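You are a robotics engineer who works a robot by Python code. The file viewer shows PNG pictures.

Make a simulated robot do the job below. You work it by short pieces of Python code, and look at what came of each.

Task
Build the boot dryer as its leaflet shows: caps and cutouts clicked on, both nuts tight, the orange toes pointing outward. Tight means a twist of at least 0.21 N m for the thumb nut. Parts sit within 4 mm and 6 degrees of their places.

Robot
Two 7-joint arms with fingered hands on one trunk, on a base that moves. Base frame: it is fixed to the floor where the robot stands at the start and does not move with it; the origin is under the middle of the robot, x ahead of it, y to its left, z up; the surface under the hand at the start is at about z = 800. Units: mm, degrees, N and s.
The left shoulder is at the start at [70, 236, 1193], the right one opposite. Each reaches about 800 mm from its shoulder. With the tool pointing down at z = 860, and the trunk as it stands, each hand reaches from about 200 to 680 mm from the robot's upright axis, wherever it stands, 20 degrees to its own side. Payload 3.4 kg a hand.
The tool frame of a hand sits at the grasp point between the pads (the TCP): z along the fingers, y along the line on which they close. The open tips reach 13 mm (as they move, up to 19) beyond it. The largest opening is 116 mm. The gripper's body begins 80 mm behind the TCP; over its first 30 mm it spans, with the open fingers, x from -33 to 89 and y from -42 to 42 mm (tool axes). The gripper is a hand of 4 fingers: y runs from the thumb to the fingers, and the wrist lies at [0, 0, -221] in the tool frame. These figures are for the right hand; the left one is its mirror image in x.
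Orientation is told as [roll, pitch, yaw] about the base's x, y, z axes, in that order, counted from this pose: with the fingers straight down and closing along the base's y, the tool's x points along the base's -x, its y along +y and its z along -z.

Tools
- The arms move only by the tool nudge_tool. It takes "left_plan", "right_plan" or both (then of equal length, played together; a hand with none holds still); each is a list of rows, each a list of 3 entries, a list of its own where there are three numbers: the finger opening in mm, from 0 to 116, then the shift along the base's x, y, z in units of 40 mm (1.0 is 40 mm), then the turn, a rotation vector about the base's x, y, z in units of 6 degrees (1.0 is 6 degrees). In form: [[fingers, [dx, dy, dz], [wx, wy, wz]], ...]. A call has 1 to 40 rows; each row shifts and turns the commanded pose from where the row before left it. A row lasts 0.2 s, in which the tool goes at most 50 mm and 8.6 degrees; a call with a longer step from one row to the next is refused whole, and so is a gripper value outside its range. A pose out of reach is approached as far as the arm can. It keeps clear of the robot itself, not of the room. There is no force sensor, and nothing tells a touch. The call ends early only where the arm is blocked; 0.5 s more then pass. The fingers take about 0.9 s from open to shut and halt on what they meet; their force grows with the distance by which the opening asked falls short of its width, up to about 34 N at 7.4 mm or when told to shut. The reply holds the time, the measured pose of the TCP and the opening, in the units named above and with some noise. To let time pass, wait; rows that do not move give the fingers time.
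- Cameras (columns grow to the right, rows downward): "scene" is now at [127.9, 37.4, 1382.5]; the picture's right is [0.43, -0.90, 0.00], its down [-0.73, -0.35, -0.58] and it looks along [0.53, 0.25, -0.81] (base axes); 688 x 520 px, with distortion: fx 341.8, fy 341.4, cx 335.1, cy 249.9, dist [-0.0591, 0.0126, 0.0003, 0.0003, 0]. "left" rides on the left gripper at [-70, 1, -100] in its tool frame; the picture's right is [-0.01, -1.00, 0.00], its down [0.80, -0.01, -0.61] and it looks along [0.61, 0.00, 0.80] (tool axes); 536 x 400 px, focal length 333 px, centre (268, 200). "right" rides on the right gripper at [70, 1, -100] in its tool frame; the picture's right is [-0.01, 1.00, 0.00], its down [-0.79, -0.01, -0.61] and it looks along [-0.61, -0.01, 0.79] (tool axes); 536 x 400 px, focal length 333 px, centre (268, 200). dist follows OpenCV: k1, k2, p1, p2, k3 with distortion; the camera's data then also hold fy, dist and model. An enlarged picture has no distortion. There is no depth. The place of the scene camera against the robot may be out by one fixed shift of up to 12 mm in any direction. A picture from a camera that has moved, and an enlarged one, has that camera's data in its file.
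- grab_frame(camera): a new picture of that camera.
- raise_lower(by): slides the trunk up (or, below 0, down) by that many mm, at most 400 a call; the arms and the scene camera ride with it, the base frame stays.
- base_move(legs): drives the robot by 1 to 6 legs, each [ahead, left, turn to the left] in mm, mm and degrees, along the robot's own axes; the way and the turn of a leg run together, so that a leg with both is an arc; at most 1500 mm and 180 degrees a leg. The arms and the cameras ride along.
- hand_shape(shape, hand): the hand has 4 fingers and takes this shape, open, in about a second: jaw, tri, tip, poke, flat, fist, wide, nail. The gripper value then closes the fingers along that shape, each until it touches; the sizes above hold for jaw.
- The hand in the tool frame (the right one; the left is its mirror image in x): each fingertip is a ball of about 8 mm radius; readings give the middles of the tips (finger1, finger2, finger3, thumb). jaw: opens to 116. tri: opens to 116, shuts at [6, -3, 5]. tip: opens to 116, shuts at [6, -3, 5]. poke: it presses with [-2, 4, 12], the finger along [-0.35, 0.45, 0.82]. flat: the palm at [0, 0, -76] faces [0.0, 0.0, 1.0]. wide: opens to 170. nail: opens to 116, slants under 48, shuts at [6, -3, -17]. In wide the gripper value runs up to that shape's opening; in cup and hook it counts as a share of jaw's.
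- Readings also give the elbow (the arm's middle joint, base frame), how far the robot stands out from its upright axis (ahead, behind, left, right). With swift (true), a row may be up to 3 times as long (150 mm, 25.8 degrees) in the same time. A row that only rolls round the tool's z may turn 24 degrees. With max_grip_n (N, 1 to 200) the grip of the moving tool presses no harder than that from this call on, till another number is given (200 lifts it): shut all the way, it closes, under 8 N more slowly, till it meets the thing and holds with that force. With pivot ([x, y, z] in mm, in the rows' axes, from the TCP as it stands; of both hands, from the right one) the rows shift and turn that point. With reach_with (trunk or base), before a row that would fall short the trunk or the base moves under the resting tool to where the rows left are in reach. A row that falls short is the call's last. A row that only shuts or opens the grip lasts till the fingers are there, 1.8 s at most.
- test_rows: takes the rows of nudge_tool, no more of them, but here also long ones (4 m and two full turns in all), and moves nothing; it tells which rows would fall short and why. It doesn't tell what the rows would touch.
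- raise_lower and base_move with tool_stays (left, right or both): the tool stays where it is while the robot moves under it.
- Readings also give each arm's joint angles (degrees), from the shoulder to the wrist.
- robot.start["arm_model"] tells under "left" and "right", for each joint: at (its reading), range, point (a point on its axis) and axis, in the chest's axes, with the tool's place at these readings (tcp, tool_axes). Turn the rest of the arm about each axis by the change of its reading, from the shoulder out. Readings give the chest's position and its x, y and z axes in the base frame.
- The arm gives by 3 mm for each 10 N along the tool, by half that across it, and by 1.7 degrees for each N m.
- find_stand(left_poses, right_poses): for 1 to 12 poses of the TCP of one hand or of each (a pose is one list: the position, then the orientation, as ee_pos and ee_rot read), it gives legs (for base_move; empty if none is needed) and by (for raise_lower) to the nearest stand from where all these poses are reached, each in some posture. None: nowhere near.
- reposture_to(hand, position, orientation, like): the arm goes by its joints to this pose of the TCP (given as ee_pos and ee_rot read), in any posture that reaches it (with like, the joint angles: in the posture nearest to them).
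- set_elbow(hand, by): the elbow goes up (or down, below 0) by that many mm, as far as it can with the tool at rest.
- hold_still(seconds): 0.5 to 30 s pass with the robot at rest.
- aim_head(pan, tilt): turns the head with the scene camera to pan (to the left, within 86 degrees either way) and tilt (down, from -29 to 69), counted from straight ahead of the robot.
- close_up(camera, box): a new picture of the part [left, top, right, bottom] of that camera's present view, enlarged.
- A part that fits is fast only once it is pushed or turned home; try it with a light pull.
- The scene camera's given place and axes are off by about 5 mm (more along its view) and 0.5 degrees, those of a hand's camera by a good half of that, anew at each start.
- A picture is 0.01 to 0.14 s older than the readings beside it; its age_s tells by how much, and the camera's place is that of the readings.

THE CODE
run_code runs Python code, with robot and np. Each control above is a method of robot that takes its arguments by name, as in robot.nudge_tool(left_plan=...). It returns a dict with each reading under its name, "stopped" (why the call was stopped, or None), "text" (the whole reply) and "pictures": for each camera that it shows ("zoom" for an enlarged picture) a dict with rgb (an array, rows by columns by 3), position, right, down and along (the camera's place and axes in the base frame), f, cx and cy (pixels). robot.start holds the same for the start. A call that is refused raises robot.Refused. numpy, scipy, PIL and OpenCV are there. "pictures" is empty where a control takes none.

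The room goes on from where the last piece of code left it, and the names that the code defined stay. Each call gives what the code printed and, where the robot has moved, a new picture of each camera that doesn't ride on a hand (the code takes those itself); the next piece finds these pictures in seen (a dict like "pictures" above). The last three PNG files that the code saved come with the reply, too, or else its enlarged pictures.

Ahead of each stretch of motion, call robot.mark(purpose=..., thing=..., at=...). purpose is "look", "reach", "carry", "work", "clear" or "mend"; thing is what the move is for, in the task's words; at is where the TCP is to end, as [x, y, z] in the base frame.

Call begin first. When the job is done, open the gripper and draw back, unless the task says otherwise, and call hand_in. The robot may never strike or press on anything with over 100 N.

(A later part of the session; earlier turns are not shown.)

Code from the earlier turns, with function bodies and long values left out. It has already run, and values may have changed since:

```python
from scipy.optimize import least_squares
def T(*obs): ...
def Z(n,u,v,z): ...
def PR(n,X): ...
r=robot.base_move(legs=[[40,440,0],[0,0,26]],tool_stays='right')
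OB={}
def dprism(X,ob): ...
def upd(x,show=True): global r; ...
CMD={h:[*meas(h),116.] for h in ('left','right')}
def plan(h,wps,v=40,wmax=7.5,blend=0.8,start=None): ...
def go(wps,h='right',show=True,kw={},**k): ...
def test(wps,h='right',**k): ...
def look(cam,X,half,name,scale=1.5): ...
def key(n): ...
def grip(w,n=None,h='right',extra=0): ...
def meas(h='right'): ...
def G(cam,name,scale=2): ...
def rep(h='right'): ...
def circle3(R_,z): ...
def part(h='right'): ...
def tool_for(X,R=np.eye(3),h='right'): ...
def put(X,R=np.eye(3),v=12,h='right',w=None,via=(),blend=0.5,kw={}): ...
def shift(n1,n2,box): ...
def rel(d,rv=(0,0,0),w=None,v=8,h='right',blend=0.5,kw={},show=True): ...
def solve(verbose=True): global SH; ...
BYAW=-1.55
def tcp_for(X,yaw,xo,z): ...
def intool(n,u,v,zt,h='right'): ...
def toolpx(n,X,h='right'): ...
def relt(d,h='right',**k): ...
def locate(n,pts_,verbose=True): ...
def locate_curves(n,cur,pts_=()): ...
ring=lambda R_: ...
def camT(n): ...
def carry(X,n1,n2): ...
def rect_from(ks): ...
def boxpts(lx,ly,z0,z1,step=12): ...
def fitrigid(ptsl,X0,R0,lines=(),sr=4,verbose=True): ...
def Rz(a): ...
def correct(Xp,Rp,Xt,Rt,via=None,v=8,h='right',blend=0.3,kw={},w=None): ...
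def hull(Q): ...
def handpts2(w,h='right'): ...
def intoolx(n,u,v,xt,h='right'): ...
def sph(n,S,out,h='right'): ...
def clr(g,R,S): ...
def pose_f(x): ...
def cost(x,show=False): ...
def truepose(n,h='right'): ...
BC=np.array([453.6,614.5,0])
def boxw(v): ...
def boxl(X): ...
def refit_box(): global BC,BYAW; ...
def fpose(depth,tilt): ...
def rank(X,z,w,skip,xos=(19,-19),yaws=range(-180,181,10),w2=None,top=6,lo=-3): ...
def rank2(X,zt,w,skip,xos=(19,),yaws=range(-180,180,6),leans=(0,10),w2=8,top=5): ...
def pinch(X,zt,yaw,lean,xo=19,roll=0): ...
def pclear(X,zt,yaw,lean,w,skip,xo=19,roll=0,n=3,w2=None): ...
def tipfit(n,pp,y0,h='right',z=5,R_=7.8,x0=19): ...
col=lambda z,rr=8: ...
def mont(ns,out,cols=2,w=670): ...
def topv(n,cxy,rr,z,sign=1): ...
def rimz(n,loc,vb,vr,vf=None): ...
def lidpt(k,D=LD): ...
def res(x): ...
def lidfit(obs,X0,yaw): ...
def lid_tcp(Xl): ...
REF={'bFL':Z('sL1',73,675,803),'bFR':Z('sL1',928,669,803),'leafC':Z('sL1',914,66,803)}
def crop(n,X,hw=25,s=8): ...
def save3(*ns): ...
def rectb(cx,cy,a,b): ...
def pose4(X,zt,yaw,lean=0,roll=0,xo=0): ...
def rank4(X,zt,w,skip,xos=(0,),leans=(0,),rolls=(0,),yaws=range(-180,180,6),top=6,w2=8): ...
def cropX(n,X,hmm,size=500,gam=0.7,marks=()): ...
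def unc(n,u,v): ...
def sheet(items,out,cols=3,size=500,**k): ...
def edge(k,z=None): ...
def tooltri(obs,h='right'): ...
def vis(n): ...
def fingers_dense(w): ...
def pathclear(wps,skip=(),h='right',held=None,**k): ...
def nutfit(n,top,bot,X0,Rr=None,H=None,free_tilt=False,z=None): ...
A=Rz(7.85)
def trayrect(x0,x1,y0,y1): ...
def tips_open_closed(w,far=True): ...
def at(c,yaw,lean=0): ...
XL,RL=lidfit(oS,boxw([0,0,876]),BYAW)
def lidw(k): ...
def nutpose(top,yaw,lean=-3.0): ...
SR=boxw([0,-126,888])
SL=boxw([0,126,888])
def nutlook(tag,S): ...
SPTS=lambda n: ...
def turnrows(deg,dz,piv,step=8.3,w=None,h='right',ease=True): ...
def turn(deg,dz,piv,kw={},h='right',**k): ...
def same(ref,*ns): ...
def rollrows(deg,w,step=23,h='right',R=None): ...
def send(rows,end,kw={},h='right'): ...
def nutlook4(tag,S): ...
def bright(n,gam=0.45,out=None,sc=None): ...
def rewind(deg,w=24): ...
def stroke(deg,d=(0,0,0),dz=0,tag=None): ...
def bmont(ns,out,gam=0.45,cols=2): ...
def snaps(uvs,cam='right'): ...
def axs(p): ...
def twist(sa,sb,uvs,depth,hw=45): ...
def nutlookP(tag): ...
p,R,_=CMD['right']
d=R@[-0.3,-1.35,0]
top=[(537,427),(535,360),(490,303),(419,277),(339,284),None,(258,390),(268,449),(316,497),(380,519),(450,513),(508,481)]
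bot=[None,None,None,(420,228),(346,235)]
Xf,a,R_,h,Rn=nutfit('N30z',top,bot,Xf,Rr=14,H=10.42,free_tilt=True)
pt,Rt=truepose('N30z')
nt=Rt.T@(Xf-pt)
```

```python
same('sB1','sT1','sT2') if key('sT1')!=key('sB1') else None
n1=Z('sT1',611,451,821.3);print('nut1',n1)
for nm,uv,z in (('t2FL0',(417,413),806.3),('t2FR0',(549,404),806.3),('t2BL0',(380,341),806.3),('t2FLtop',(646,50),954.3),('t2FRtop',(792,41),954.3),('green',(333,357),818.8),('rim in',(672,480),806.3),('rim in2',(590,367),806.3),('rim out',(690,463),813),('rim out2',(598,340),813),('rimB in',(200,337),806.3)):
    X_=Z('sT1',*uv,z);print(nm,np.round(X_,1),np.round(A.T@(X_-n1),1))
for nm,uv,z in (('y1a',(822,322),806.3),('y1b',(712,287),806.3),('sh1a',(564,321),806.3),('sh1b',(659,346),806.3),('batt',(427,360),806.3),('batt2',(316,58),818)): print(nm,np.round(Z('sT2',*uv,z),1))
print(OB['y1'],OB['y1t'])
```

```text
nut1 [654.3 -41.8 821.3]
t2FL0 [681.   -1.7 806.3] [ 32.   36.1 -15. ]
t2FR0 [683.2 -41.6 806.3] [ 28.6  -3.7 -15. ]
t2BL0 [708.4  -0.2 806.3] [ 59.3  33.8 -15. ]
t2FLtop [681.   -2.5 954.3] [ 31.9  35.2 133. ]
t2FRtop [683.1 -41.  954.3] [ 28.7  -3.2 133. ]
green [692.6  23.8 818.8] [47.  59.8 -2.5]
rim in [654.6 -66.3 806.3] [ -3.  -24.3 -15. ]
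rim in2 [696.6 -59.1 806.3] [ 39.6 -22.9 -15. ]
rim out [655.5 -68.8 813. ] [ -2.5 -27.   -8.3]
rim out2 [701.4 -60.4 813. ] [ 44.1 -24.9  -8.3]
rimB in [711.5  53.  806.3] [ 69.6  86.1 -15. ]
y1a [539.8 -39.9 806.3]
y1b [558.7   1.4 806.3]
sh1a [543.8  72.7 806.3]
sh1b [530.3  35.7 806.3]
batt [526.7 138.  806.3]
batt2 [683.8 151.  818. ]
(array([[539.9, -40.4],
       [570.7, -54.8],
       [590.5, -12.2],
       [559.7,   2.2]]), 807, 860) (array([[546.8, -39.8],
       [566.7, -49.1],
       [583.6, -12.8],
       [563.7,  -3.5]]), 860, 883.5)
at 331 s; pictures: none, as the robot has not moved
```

```python
OB['t2']=(np.array([[683.1,-41.4],[710.3,-39.9],[708.3,-0.2],[681,-1.9]]),806,955)
N1=np.array([654.8,-41.8,821.3])
OB['nut1']=(N1[:2]+circle3(14,0)[::8,:2],806,821.3)
OB['battR']=(np.array([[527,135],[684,150],[683,160],[526,145.]]),806,818.5)
for yaw in (4,8,12):
  for lean in (0,-2.5,-4):
    o=[]
    for dy,zt in ((1.5,825),(16,817)):
        g,Rg=pose4(N1+A@[0,dy,0],zt,yaw,lean,xo=-19.9);S=fingers_dense(36);W=g+S[:,:3]@Rg.T
        o.append(sorted([(round(float((dprism(W,OB[k])-S[:,3]).min()),1),k) for k in ('t2','y1','y1t','green','rimR','sh1')])[:3])
    print(yaw,lean,o)
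g,Rg=pose4(N1+A@[0,1.5,0],825,10,-2.5,xo=-19.9)
p,R,_=CMD['right']
wp=[(p+[0,0,0.5],None,36,0.3),(p+[0,0,50],None,38,22),([560,180,990],[0,-1,-35],36),(g+[-14,6,165],Rg,None),(g+[0,0,100],None,None,25)]
test(wp,v=48,wmax=8.2);print(pathclear(wp,v=48,wmax=8.2,skip=('studR','boxlid')))
```

```text
4 0 [[(-4.7, 't2'), (-1.0, 'rimR'), (14.5, 'y1')], [(-3.5, 't2'), (-0.8, 'rimR'), (15.4, 'y1')]]
4 -2.5 [[(-2.7, 'rimR'), (-0.3, 't2'), (13.7, 'y1')], [(-0.9, 'rimR'), (0.9, 't2'), (14.8, 'y1t')]]
4 -4 [[(-3.7, 'rimR'), (2.4, 't2'), (13.2, 'y1')], [(-0.9, 'rimR'), (3.6, 't2'), (12.2, 'y1t')]]
8 0 [[(-4.9, 't2'), (-1.0, 'rimR'), (11.8, 'y1')], [(-3.6, 't2'), (-1.0, 'rimR'), (13.0, 'y1')]]
8 -2.5 [[(-2.7, 'rimR'), (-0.4, 't2'), (10.6, 'y1')], [(-1.8, 'rimR'), (0.8, 't2'), (13.0, 'y1')]]
8 -4 [[(-3.7, 'rimR'), (2.3, 't2'), (9.9, 'y1')], [(-2.2, 'rimR'), (3.5, 't2'), (12.2, 'y1t')]]
12 0 [[(-4.8, 't2'), (-1.0, 'rimR'), (8.8, 'y1')], [(-3.6, 't2'), (-3.4, 'rimR'), (10.9, 'y1')]]
12 -2.5 [[(-2.0, 'rimR'), (-0.4, 't2'), (7.3, 'y1')], [(-4.2, 'rimR'), (0.8, 't2'), (10.7, 'y1')]]
12 -4 [[(-2.9, 'rimR'), (2.2, 't2'), (6.4, 'y1')], [(-4.7, 'rimR'), (3.4, 't2'), (10.5, 'y1')]]
25 every row is in reach
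right fingertips at the last pose, as now bent (base frame): [[614.0, -32.0, 923.0], [654.0, -36.0, 923.0], [655.0, -45.0, 924.0], [620.0, -63.0, 924.0]]
code21:25: RuntimeWarning: invalid value encountered in divide
  t=np.clip((D*E).sum(-1)/(E*E).sum(-1),0,1); d=np.linalg.norm(D-t[...,None]*E,axis=-1).min(1)
[(19.1, 'sFR', 2), (24.4, 't2', 24), (59.0, 'y1', 24), (66.5, 'sBR', 5)]
at 331 s; pictures: scene
```

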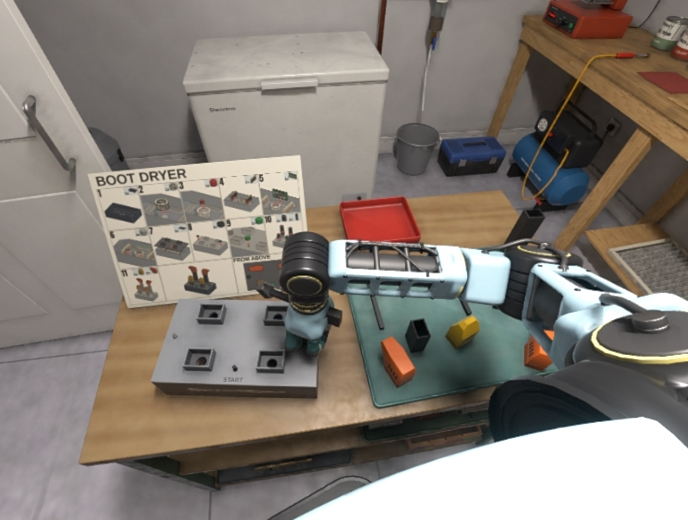

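```python
OB['nut1']=(N1[:2]+np.array([[14*np.cos(t),14*np.sin(t)] for t in np.radians(np.arange(0,360,30))]),806,821.3)
OB['cutRon']=None;OB.pop('cutRon')
g,Rg=pose4(N1+A@[0,1.5,0],825,6,-4,xo=-19.9)
wp=[(p+[0,0,0.5],None,36,0.3),(p+[0,0,50],None,38,22),([560,180,990],[0,-1,-35],36),(g+[-14,6,165],Rg,None),(g+[0,0,100],None,None,25)]
robot.mark(purpose='clear',thing='thumb nut',at=(p+[0,0,50]).tolist())
robot.mark(purpose='reach',thing='second thumb nut',at=g.tolist())
go(wp,v=48,wmax=8.2,kw={'max_grip_n':200})
upd(robot.raise_lower(by=-60),False)
for h in CMD: CMD[h][0]=CMD[h][0]+[0,0,-60]
rep();print(meas('right')[0]-CMD['right'][0],r['chest position'])
G('right','M1');look('right',N1+[0,0,-5],45,'M1z')
look('scene',boxw([0,0,870]),185,'sB4')
```

```text
t 337.7 right [635.4 -41.3 923.9] [0.18, -3.77, 6.11] w 36.4 q [38, 89, -65, 61, 104, -62, -103] stopped None ["right joints allow a turn about the tool's z of: [270.0, -70.0]"]
  err [ 0.9  1.1 -4.2] rows 25
t 339.2 right [635.8 -42.7 865.3] [0.19, -3.74, 6.02] w 36.4 q [35, 89, -62, 61, 104, -63, -103] stopped None []
[ 1.3 -0.3 -2.8] [43.0, 434.5, 1218.2]
at 339 s; pictures: scene, M1.png, M1z.png, sB4.png
```

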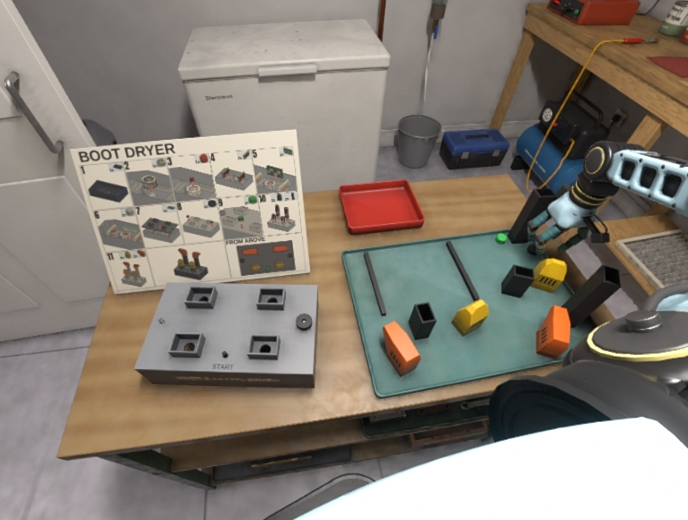

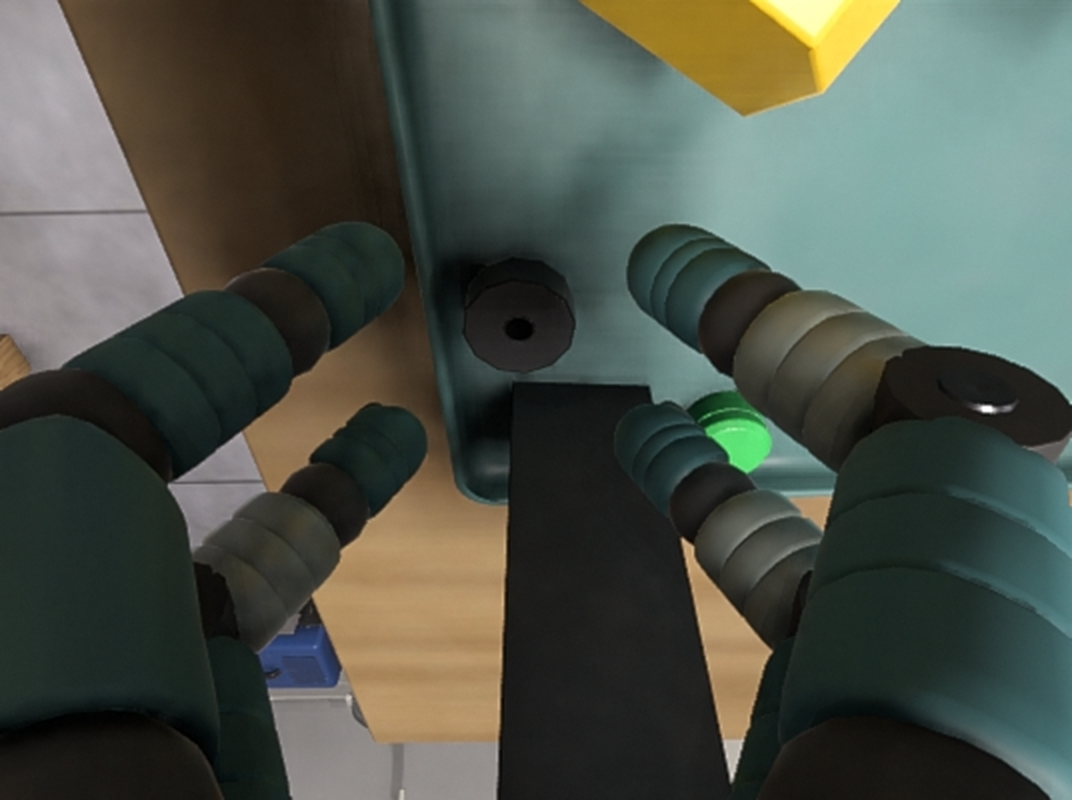

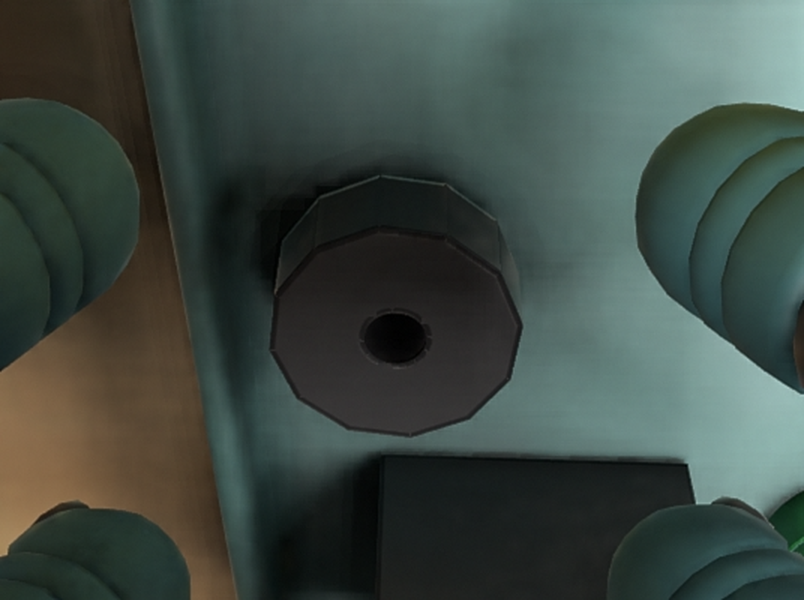

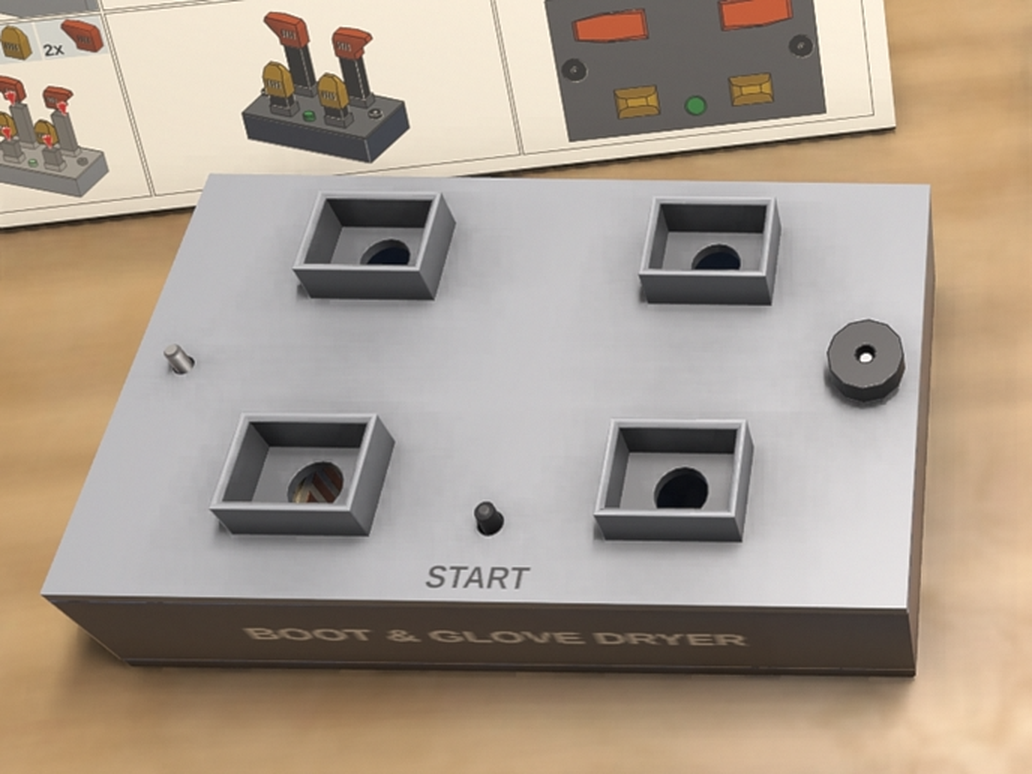

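```python
print('leaflet corner now',Z('sB4',895,127,803)-REF['leafC'])
locate('sB4',[('sB4',REF['leafC'],895,127)])
oS=[('sB4',k,u,v) for k,u,v in (('lidBL',210,173),('lidBR',930,185),('lidFL',42,595),('lidFR',906,607),('sFR_FL',594,515),('sFR_FR',742,517),('sFR_BR',748,420),('sFR_BL',611,419),('sFL_FL',210,508),('sFL_FR',355,510),('sFL_BL',243,414),('sFL_BR',378,415),('sBL_FL',293,268),('sBL_FR',422,270),('sBL_BL',321,192),('sBL_BR',443,193),('sBR_FL',639,274),('sBR_FR',767,276),('sBR_BR',776,198),('sBR_BL',654,197))]
def planefit(obs,extra=()):
    def res(x):
        return np.concatenate([(PR(n,np.array([x[0],x[1],875.2])+Rz(x[2])@(lidpt(k) if isinstance(k,str) else np.array(k,float)))-[u,v])/1.2 for n,k,u,v in list(obs)+list(extra)])
    s=least_squares(res,[BC[0],BC[1],BYAW],loss='soft_l1');print(np.round(s.x,2),np.round(s.fun).astype(int).tolist());return s.x
x=planefit(oS)
def setbox(x):
    global BC,BYAW,XL,RL,SR,SL
    BC=np.array([x[0],x[1],0]);BYAW=x[2];XL=np.array([x[0],x[1],875.2]);RL=Rz(x[2]);SR=boxw([0,-126,888]);SL=boxw([0,126,888])
    OB['boxlid']=(rectb(0,0,85,145),800,875.5)
    for k,(sx,sy) in dict(sFL=(-1,1),sFR=(-1,-1),sBL=(1,1),sBR=(1,-1)).items(): OB[k]=(rectb(46*sx,64*sy,17.45,23.5),875,897)
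    OB['studL']=(rectb(0,126,3,3),875,888);OB['studR']=(rectb(0,-126,13,13),875,891);OB['pinS']=(rectb(-58,0,3.5,3.5),875,887)
print(BC,BYAW);setbox(x)
print('studL',boxl(Z('sB4',172,351,888)),'pinS',boxl(Z('sB4',485,508,887)),'nutR',boxl(Z('sB4',865,352,890.5)))
top=[(522,326),(501,271),(447,234),(380,226),(316,246),(277,292),(271,349),(298,400),(349,430),(411,436),(471,418),(512,378)]
bot=[None,(496,219),(446,183),(381,176),(320,195),(282,241)]
Xn,a,R_,h,_=nutfit('M1z',top,bot,N1,Rr=14,H=10.42);pt,Rt=truepose('M1z');print(Rt.T@(Xn-pt))
for nm,uv,z in (('t2FR0',(382,457),-15),('t2FL0',(688,464),-15),('rim outer',(190,340),-8),('rim outer',(190,340),-11),('rim inner foot',(243,400),-15)): print(nm,np.round(A.T@(Z('M1z',*uv,Xn[2]+z)-Xn),1))
print('y1 foot',Z('M1',745,115,Xn[2]-15)-Xn+N1)
```

```text
leaflet corner now [2.2 0.8 0. ]
cam sB4 [0.15, 0.28, -0.01, -0.1, 0.04, -0.01] res [0.2, 0.4]
[453.5 609.2  -2.8] [1, 0, 0, -1, 0, 0, 1, 1, 0, 0, -6, 0, 0, 0, 1, -1, 1, 1, -3, 1, 1, -1, 1, 0, 0, 1, -2, 1, 0, -1, 0, 0, 0, 1, -1, 0, 0, -1, 0, -1]
[454.9 614.5   0. ] -1.470700218403047
studL [ -0.8 125.8 888. ] pinS [-57.5  -0.4 887. ] nutR [   1.6 -125.7  890.5]
nut [655.51, -42.33, 822.37, 102.17, 14.0, 14.0, -0.0, -0.0] cost 8.0
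[-16.8  -1.8  44.1]
t2FR0 [ 29.3  -3.6 -15. ]
t2FL0 [ 32.1  36.3 -15. ]
rim outer [  5.1 -24.3  -8. ]
rim outer [  7.2 -25.  -11. ]
rim inner foot [ 19.3 -20.5 -15. ]
y1 foot [604.6   2.7 806.3]
at 339 s; pictures: none, as the robot has not moved
```

```python
p,R,_=CMD['right'];bias=p-pt
def pp(dx,dy,dz): return Xn+A@[dx,dy,0]+[0,0,dz]-Rt@[-19.9,-0.9,4.7]+bias
print(pp(0,1.5,4.3)-p)
wp=[(pp(0,1.5,18),None,None,14),(pp(0,1.5,4.3),None,None,7),(pp(0,9,4.0),None,None,4),(pp(0,14,1.0),None,None,4),(pp(0,16.5,-3.8),None,None,4)]
go(wp,blend=0.35)
look('right',Xn+A@[0,12,-5],40,'M2z');G('right','M2');bright('M2z',0.6)
```

```text
[ -0.6   0.6 -35.2]
t 341.8 right [632.3 -26.3 827.2] [-0.4, -3.74, 6.29] w 30.9 q [32, 85, -63, 60, 103, -58, -101] stopped None ["right joints allow a turn about the tool's z of: [270.0, -70.0]"]
  err [0.8 0.1 4.2] rows 10
at 342 s; pictures: scene, M2.png, M2z.png
```

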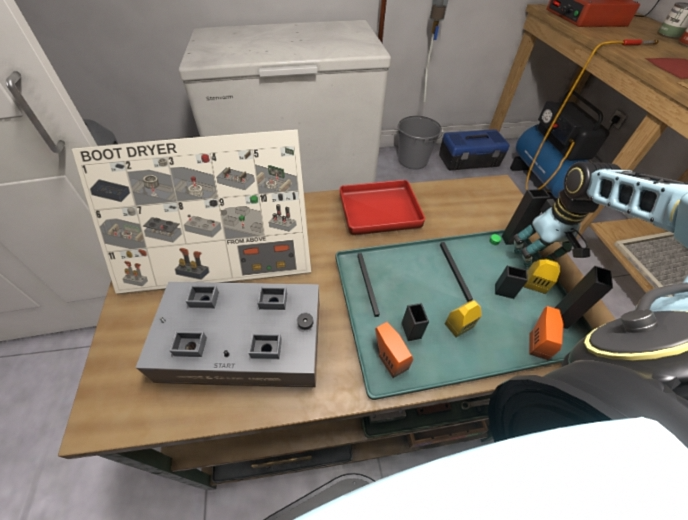

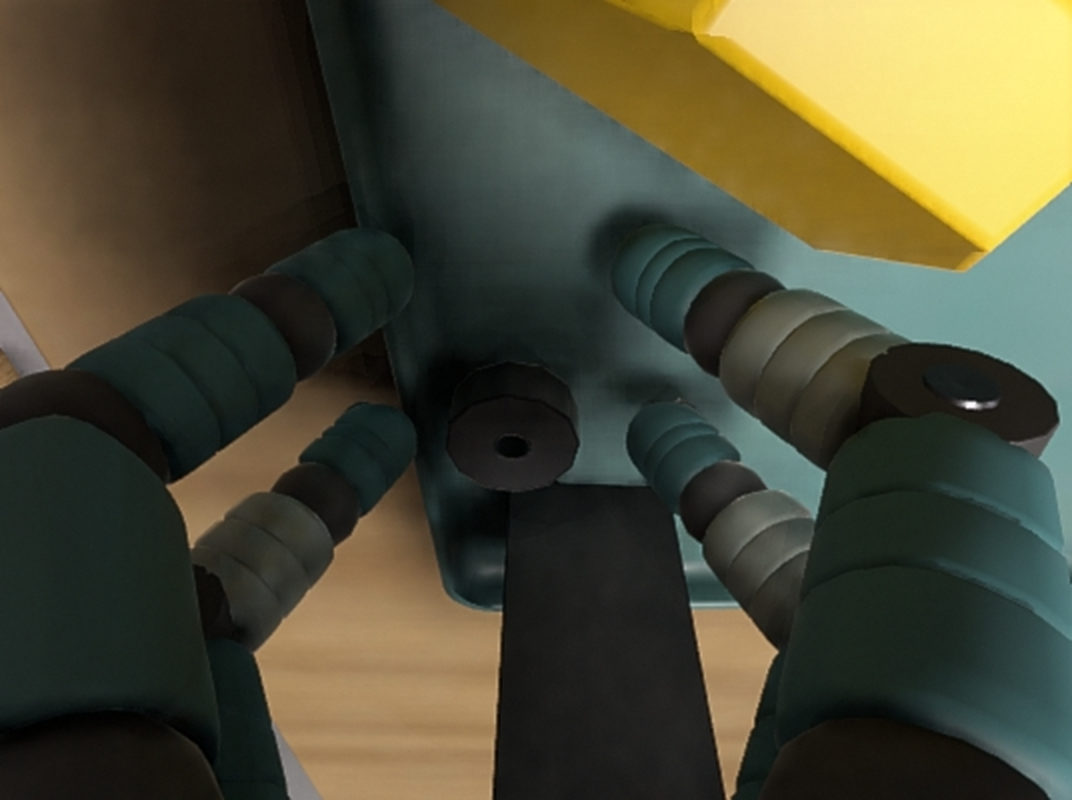

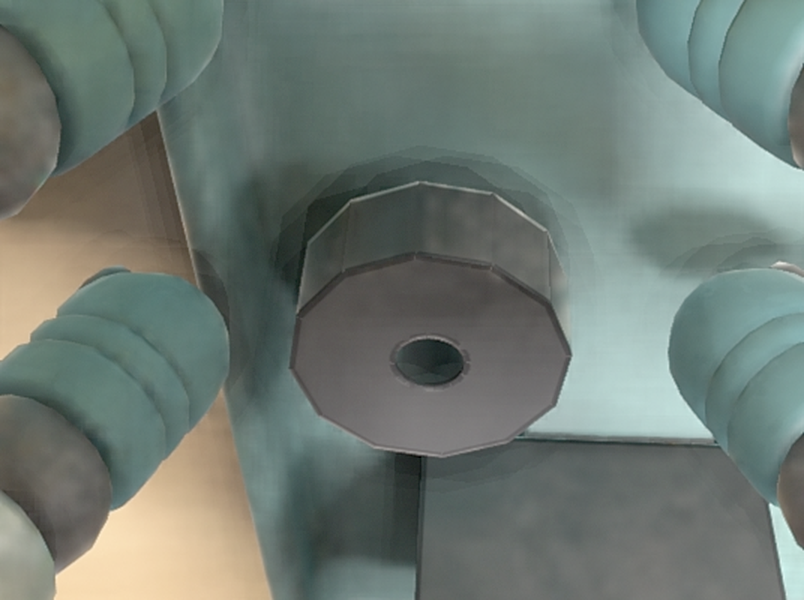

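```python
top=[(571,355),(551,301),(493,263),(417,253),(342,270),(297,315),(290,368),(316,415),(374,449),(442,457),(511,441),(558,402)]
bot=[None,(548,232),(493,192),(421,182),(349,202),(307,244)]
Xn2,a,R_,h,_=nutfit('M2z',top,bot,N1,Rr=14,H=10.42);pt,Rt=truepose('M2z');print(Rt.T@(Xn2-pt),Xn2-Xn)
print(r['right_fingertips'])
for nm,uv,z in (('t2FL0',(716,445),-15),('rim outer',(225,390),-8),('rim outer',(262,560),-8)): print(nm,np.round(A.T@(Z('M2z',*uv,Xn2[2]+z)-Xn2),1))
print(tipfit('M2z',[(229,355),(218,315),(218,395),(185,280)],-26,x0=-19),tipfit('M2z',[(669,350),(680,308),(680,392),(712,274)],26,x0=-19))
look('scene',[520,170,820],300,'sT3')
```

```text
nut [655.62, -27.22, 823.6, 100.2, 14.0, 14.0, -0.0, -0.0] cost 9.0
[-22.4  -2.7   6.9] [ 0.1 15.1  1.2]
[[18.2, 7.4, -0.8], [-18.7, 15.1, 0.8], [-18.4, -14.6, 0.9], [17.5, -22.2, 2.9]]
t2FL0 [ 29.9  31.8 -15. ]
rim outer [ 11.9 -23.2  -8. ]
rim outer [ 41.7 -23.3  -8. ]
(array([-19.7, -29.7]), array([-0. , -0.1,  0.1,  0.1])) (array([-19.3,  28. ]), array([-0.1, -0.1,  0.1,  0.1]))
at 342 s; pictures: sT3.png
```

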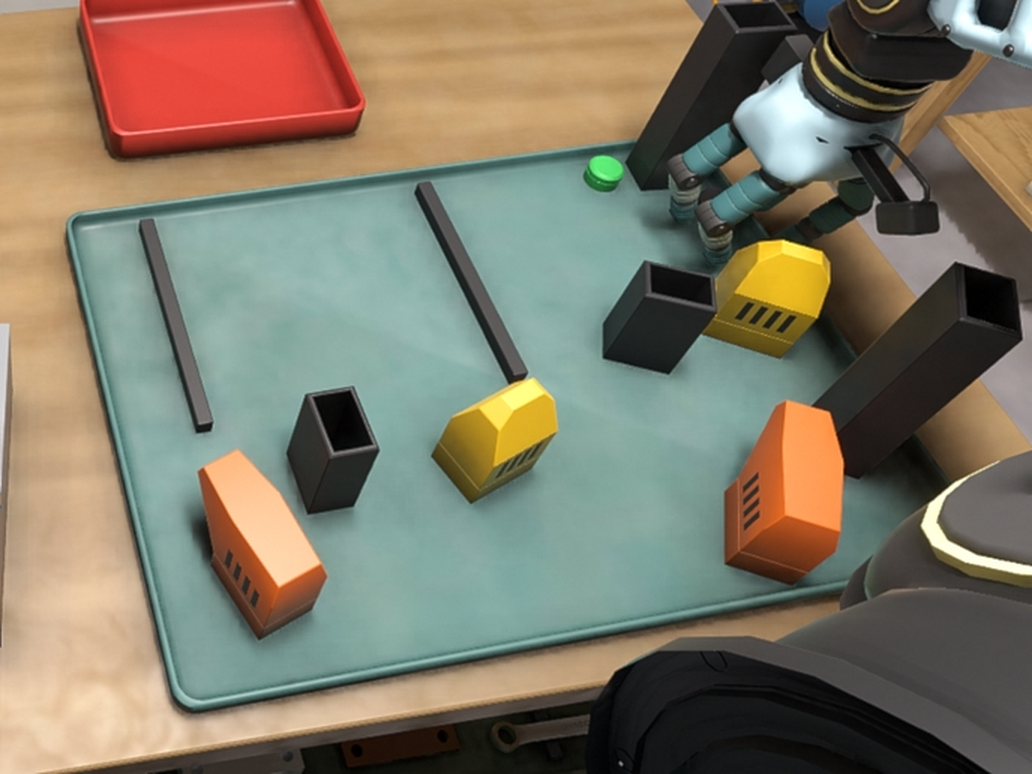

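```python
SHIFT=Xn2-Xn;SHIFT[2]=0
for k in ('green','nut1','t1','t2','sh1','sh2','y1','y1t','y2','y2t','o1','o2','rimB','rimR','rimF','battR'): OB[k]=(OB[k][0]+SHIFT[:2],)+tuple(OB[k][1:])
p,R,_=CMD['right'];bias2=bias.copy()
u=np.array([-np.sin(np.radians(-8)),np.cos(np.radians(-8)),0])
c=Xn2+14*u;c[2]=0
g,Rg=pose4(c,Xn[2]+6,-8,-4,xo=-19.9);g=g-Rg@[0,-0.9,0]
S=fingers_dense(61);W=g+S[:,:3]@Rg.T
print(sorted([(round(float((dprism(W,OB[k])-S[:,3]).min()),1),k) for k in ('t2','y1','y1t','green','rimR','sh1')]),g+bias2-p)
robot.mark(purpose='mend',thing='second thumb nut',at=g.tolist())
go([(p+[0,0,10],None,None,4),(g+bias2,Rg,61,6)],blend=0.3)
print(r['right_fingertips'])
look('right',Xn2+[0,4,-5],48,'M3z');bright('M3z',0.6);look('scene',Xn2+[0,0,70],110,'sM3')
```

```text
[(-1.4, 't2'), (1.5, 'rimR'), (15.3, 'green'), (23.6, 'y1t'), (32.9, 'y1'), (46.6, 'sh1')] [ 4.6 17.6  9.5]
t 344.0 right [639.1  -9.7 831.2] [0.14, -3.55, -8.08] w 60.3 q [34, 85, -62, 64, 99, -59, -82] stopped None ["right joints allow a turn about the tool's z of: [250.0, -90.0]"]
  err [ 2.6 -0.3 -3.1] rows 7
[[19.2, 37.7, 5.2], [-19.1, 37.8, 5.4], [-19.1, -38.6, 4.7], [18.5, -38.3, 3.4]]
at 344 s; pictures: scene, M3z.png, sM3.png
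```

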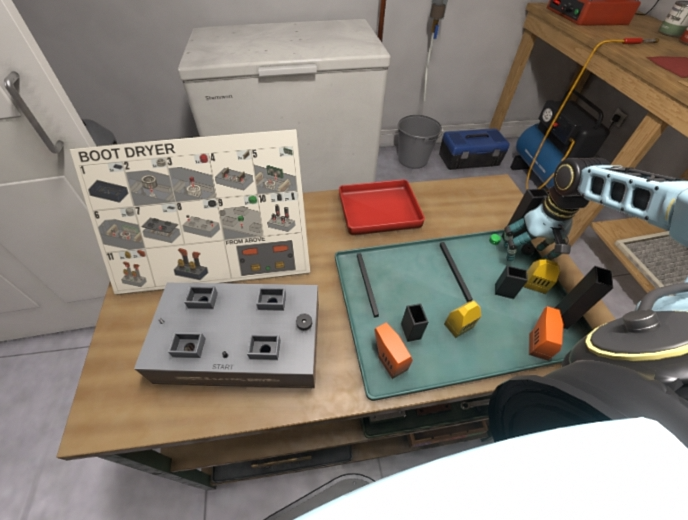

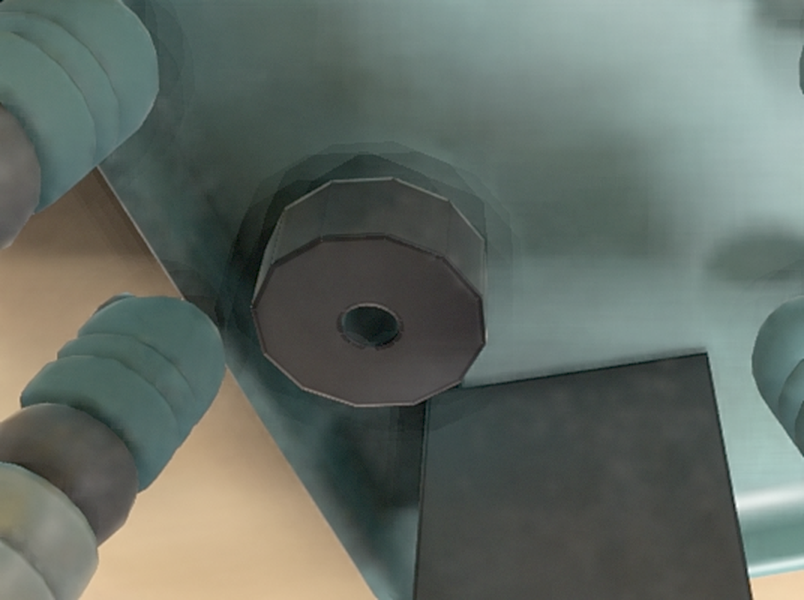

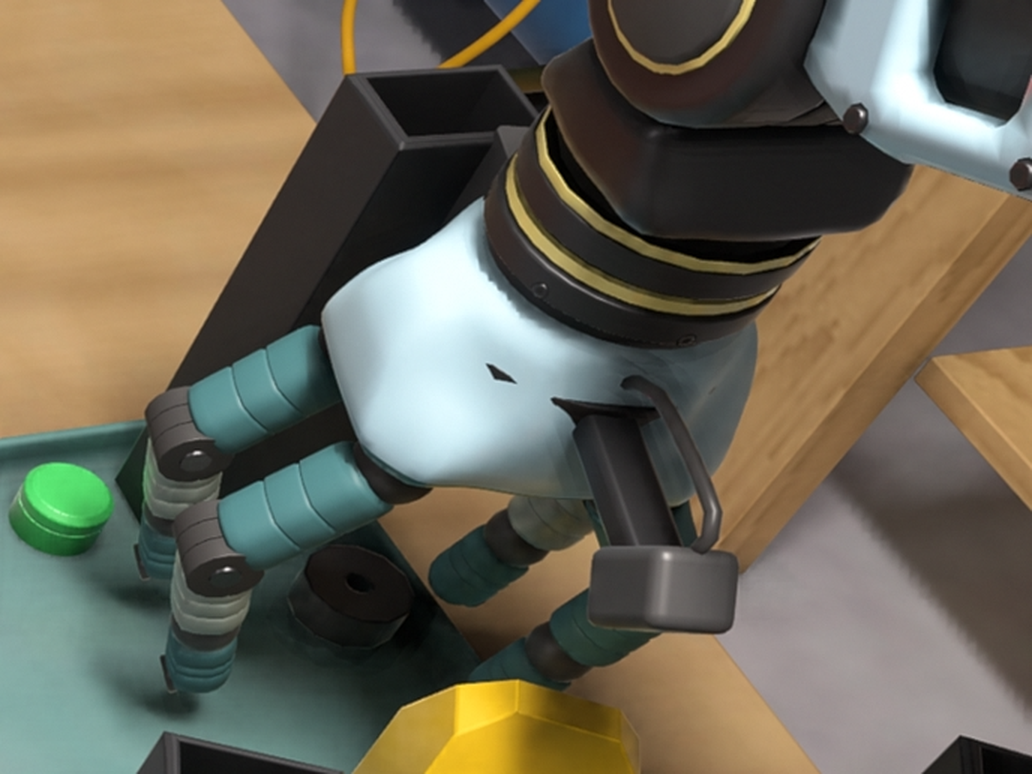

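```python
top=[(486,341),(482,293),(446,254),(386,234),(320,237),(270,264),(251,307),(262,352),(300,388),(355,406),(416,405),(464,381)]
bot=[None,(484,239),(449,200),(393,178),(333,181),(285,209)]
Xn3,a,R_,h,_=nutfit('M3z',top,bot,N1,Rr=14,H=10.42);pt,Rt=truepose('M3z');print(Rt.T@(Xn3-pt),Xn3-Xn2)
print(tipfit('M3z',[(225,355),(215,320),(214,395),(185,301)],-38,x0=-19))
print(T(('M3z',370,325),('sM3',358,582)))
```

```text
nut [655.26, -26.76, 822.84, 70.17, 14.0, 14.0, -0.0, -0.0] cost 7.7
[-17.9 -14.6   9.5] [-0.4  0.5 -0.8]
(array([-19.4, -39.1]), array([-0. ,  0.3, -0.1, -0.2]))
(array([656.6, -27.3, 820.7]), [0.5, 0.5])
at 344 s; pictures: none, as the robot has not moved
```

```python
p,R,_=CMD['right'];d=R@[1.0,0,0]+[0,0,-1.0]
rows=[[57.,[float(x) for x in d/40],[0,0,0]]]+[[float(w),[0,0,0.0001],[0,0,0]] for w in (52,47,42,37,32,27)]
send(rows,[p+d,R,27])
look('right',Xn2+[0,12,-5],45,'M4z');bright('M4z',0.6)
```

```text
t 346.5 right [636.8  -9.1 830.2] [0.07, -3.6, -7.99] w 27.9 q [33, 86, -62, 64, 99, -59, -82] stopped None ["right joints allow a turn about the tool's z of: [250.0, -90.0]"]
  err [ 1.4  0.1 -3.1] yaw err 0.01 [[18.6, 22.2, 4.2], [-18.8, 21.3, 4.7], [-19.2, -21.4, 5.0], [19.2, -22.0, 3.9]] ["right joints allow a turn about the tool's z of: [250.0, -90.0]"]
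at 347 s; pictures: scene, M4z.png
```

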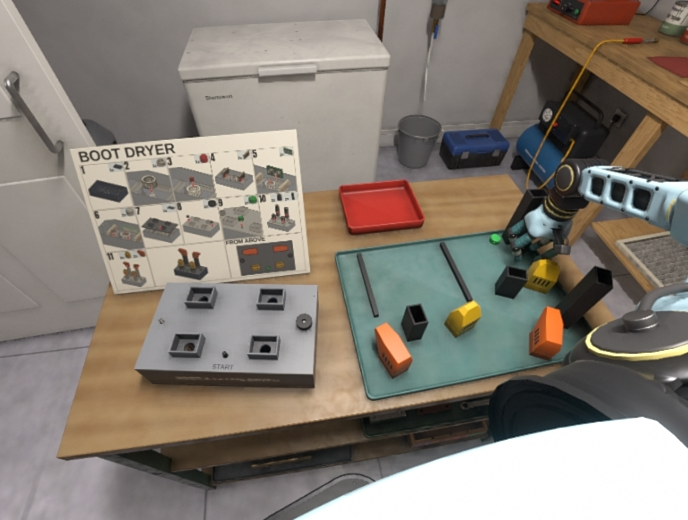

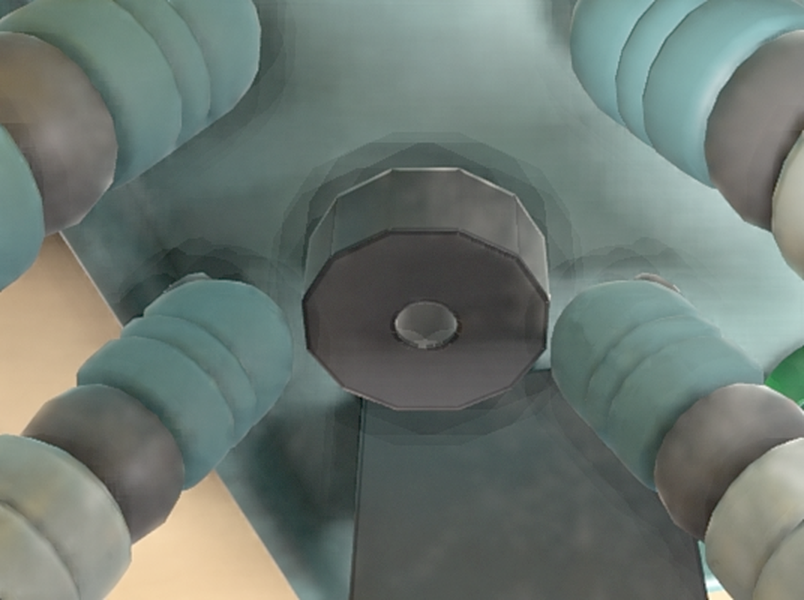

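```python
top=[(546,348),(550,299),(519,257),(460,230),(392,231),(333,257),(303,302),(307,350),(342,389),(397,410),(458,410),(511,387)]
bot=[None,(545,237),(516,195),(459,169),(394,169),(338,196)]
Xn4,a,R_,h,_=nutfit('M4z',top,bot,N1,Rr=14,H=10.42);pt,Rt=truepose('M4z');nt=Rt.T@(Xn4-pt);print(nt,Xn4-Xn3)
g,Rg=Xn4+[0,0,-4.2]-Rt@[-19.7,-0.9,4.7],Rt
d=g-pt;print(d)
S=fingers_dense(33);W=g+S[:,:3]@Rg.T
print(sorted([(round(float((dprism(W,OB[k])-S[:,3]).min()),1),k) for k in ('t2','y1','y1t','green','rimR','sh1')]),(W[:,2]-S[:,3]).min())
```

```text
nut [656.42, -12.52, 822.26, 66.72, 14.0, 14.0, -0.0, 0.0] cost 7.5
[-19.3  -0.7   9.1] [ 1.2 14.2 -0.6]
[-0.1  0.2 -8.6]
[(-1.2, 't2'), (0.8, 'rimR'), (14.2, 'y1t'), (21.1, 'green'), (26.5, 'y1'), (39.2, 'sh1')] 807.305593701328
at 347 s; pictures: none, as the robot has not moved
```

```python
p,R,_=CMD['right']
go([(p+[0,0.3,-0.5],None,33,0.5),(p+[-0.1,0.5,-8.3],None,33,4)],blend=0.3)
look('right',Xn4+[0,0,-4],38,'M5z')
if (meas('right')[0]-CMD['right'][0])[2]<0.3:
    grip(8,14)
    p=CMD['right'][0].copy()
    robot.mark(purpose='carry',thing='second thumb nut',at=(SL+[0,0,12]).tolist())
    go([(p+[-0.5,0,8],None,None,6),(p+[-6,2,34],None,None,14)],blend=0.3);print(r['right_fingertips'])
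    pt,Rt=meas('right');look('right',pt+Rt@[-20,-1,3],35,'M6z');bright('M6z',0.6)
```

```text
t 348.1 right [638.3  -8.8 821.5] [0.08, -3.59, -7.96] w 32.5 q [33, 85, -62, 63, 99, -58, -82] stopped None ["right joints allow a turn about the tool's z of: [250.0, -90.0]"]
  err [ 3.  -0.1 -3.5] rows 5
t 353.3 right [638.1  -8.7 821.2] [0.08, -3.6, -7.93] w 19.5 q [33, 85, -62, 63, 99, -58, -82] stopped None ["right joints allow a turn about the tool's z of: [250.0, -90.0]"]
  tips [[19.3, 2.8, -1.0], [-18.8, 18.1, 4.1], [-18.7, -18.7, 3.4], [19.7, -8.8, 1.5]]
t 355.2 right [631.5  -5.  853.1] [0.11, -3.55, -8.05] w 19.6 q [33, 90, -61, 70, 100, -60, -79] stopped None ["right joints allow a turn about the tool's z of: [250.0, -90.0]"]
  err [ 2.   1.7 -5.7] rows 5
[[19.3, 2.8, -1.0], [-18.8, 18.1, 4.1], [-18.7, -18.7, 3.4], [19.7, -8.8, 1.5]]
at 356 s; pictures: scene, M5z.png, M6z.png
```

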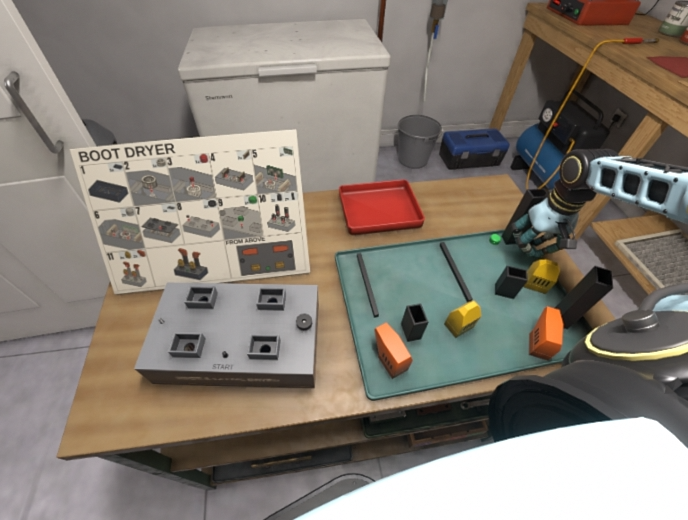

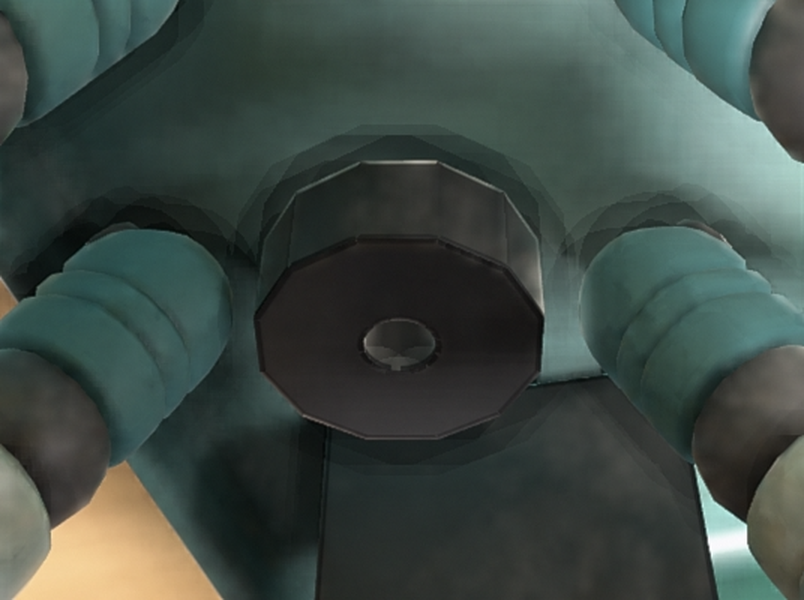

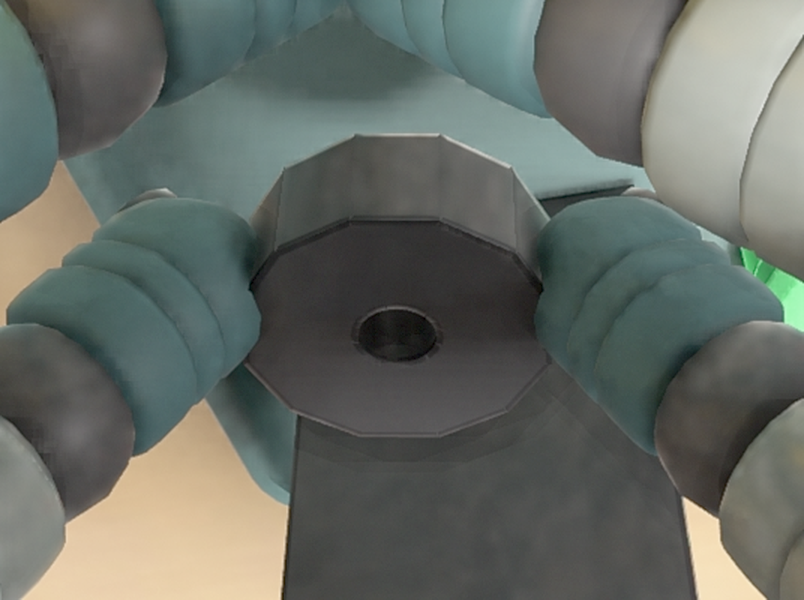

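```python
top=[None,None,(517,250),(443,216),(351,216),(276,249),None,None,(290,409),(359,437),(438,437),(507,411)]
bot=[None,None,(512,167),(441,135),(356,135),(285,167)]
Xn,a,R_,h,Rn=nutfit('M6z',top,bot,pt+Rt@[-20,-1,0],Rr=14,H=10.42,free_tilt=True)
pt,Rt=truepose('M6z');NO=Rt.T@(Xn-pt);print(NO,Rt.T@Rn[:,2])
p,R,_=CMD['right']
ax=Rt.T@Rn[:,2];leanN=-np.degrees(np.arcsin(-ax[0]));print(leanN)
e,Re=nutpose(SL+[0,0,15+12],8,-3.3)
wp=[(p+[-10,6,70],None,None,25),([590,70,975],None,None,35),([470,420,975],Re,None),(e+[0,-25,35],None,None,35),(e,None,None,14)]
held=np.column_stack([np.vstack([circle3(14,0)[::6],circle3(14,15)[::6]])+NO,np.zeros(2*len(circle3(14,0)[::6]))])
OB.pop('nut1');print(pathclear(wp,v=48,held=held))
rows,end,Y=plan('right',wp,v=48);print(len(rows),robot.test_rows(right_plan=rows)['text'][:200])
rows,end,Y=plan('right',wp[:-1]+[(e+[0,0,-20],None,None)],v=150,blend=0)
for sg,n in ((-1,17),(1,17)):
    print(robot.test_rows(right_plan=rows+[[8,[0,0,0],[0,0,sg*2.]]]*n)['text'][:250])
```

```text
nut [652.22, -9.16, 854.46, 66.16, 14.0, 14.0, -0.09, -0.36] cost 1.9
[-21.2  -1.2  -0.1] [-0.1  0.  -1. ]
-3.174325834601933
[(8.3, 't2', 0), (13.7, 'y1', 1), (14.5, 'studL', 27), (14.9, 'sFL', 26)]
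28 every row is in reach
right fingertips at the last pose, as now bent (base frame): [[421.0, 734.0, 910.0], [457.0, 754.0, 907.0], [462.0, 717.0, 907.0], [423.0, 722.0, 908.0]]
right hand would fall short: row 34 (row 34: the arm would meet the robot's body; short by 1.0 mm and 9.0 degrees; another posture of the arm reaches the last pose; with reach_with the robot looks for a place from which the rows are in reach)
right f
right hand would fall short: row 31, 32, 33, 34 (row 31: joint 7 at its end (1 is at the shoulder); short by 1.0 mm and 8.0 degrees; another posture of the arm reaches the last pose; with reach_with the robot looks for a place from which the rows are
at 359 s; pictures: scene
```

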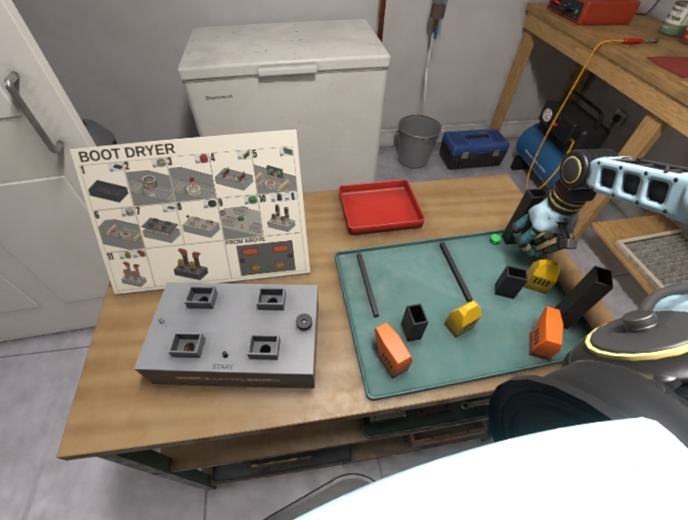

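```python
go(wp,v=48)
G('right','M7')
pt,Rt=meas('right');look('right',pt+Rt@[-20,-1,8],38,'M7z');bright('M7z',0.6)
look('scene',SL+[0,0,10],70,'sM7');same('M7z','M7')
```

```text
t 367.5 right [441.6 733.4 911. ] [0.26, -2.85, 7.93] w 19.6 q [70, -10, -78, 56, 62, -91, -9] stopped None ["right joints allow a turn about the tool's z of: [190.0, -160.0]"]
  err [ 3.1  0.2 -2.7] rows 28
at 371 s; pictures: scene, M7.png, M7z.png, sM7.png
```

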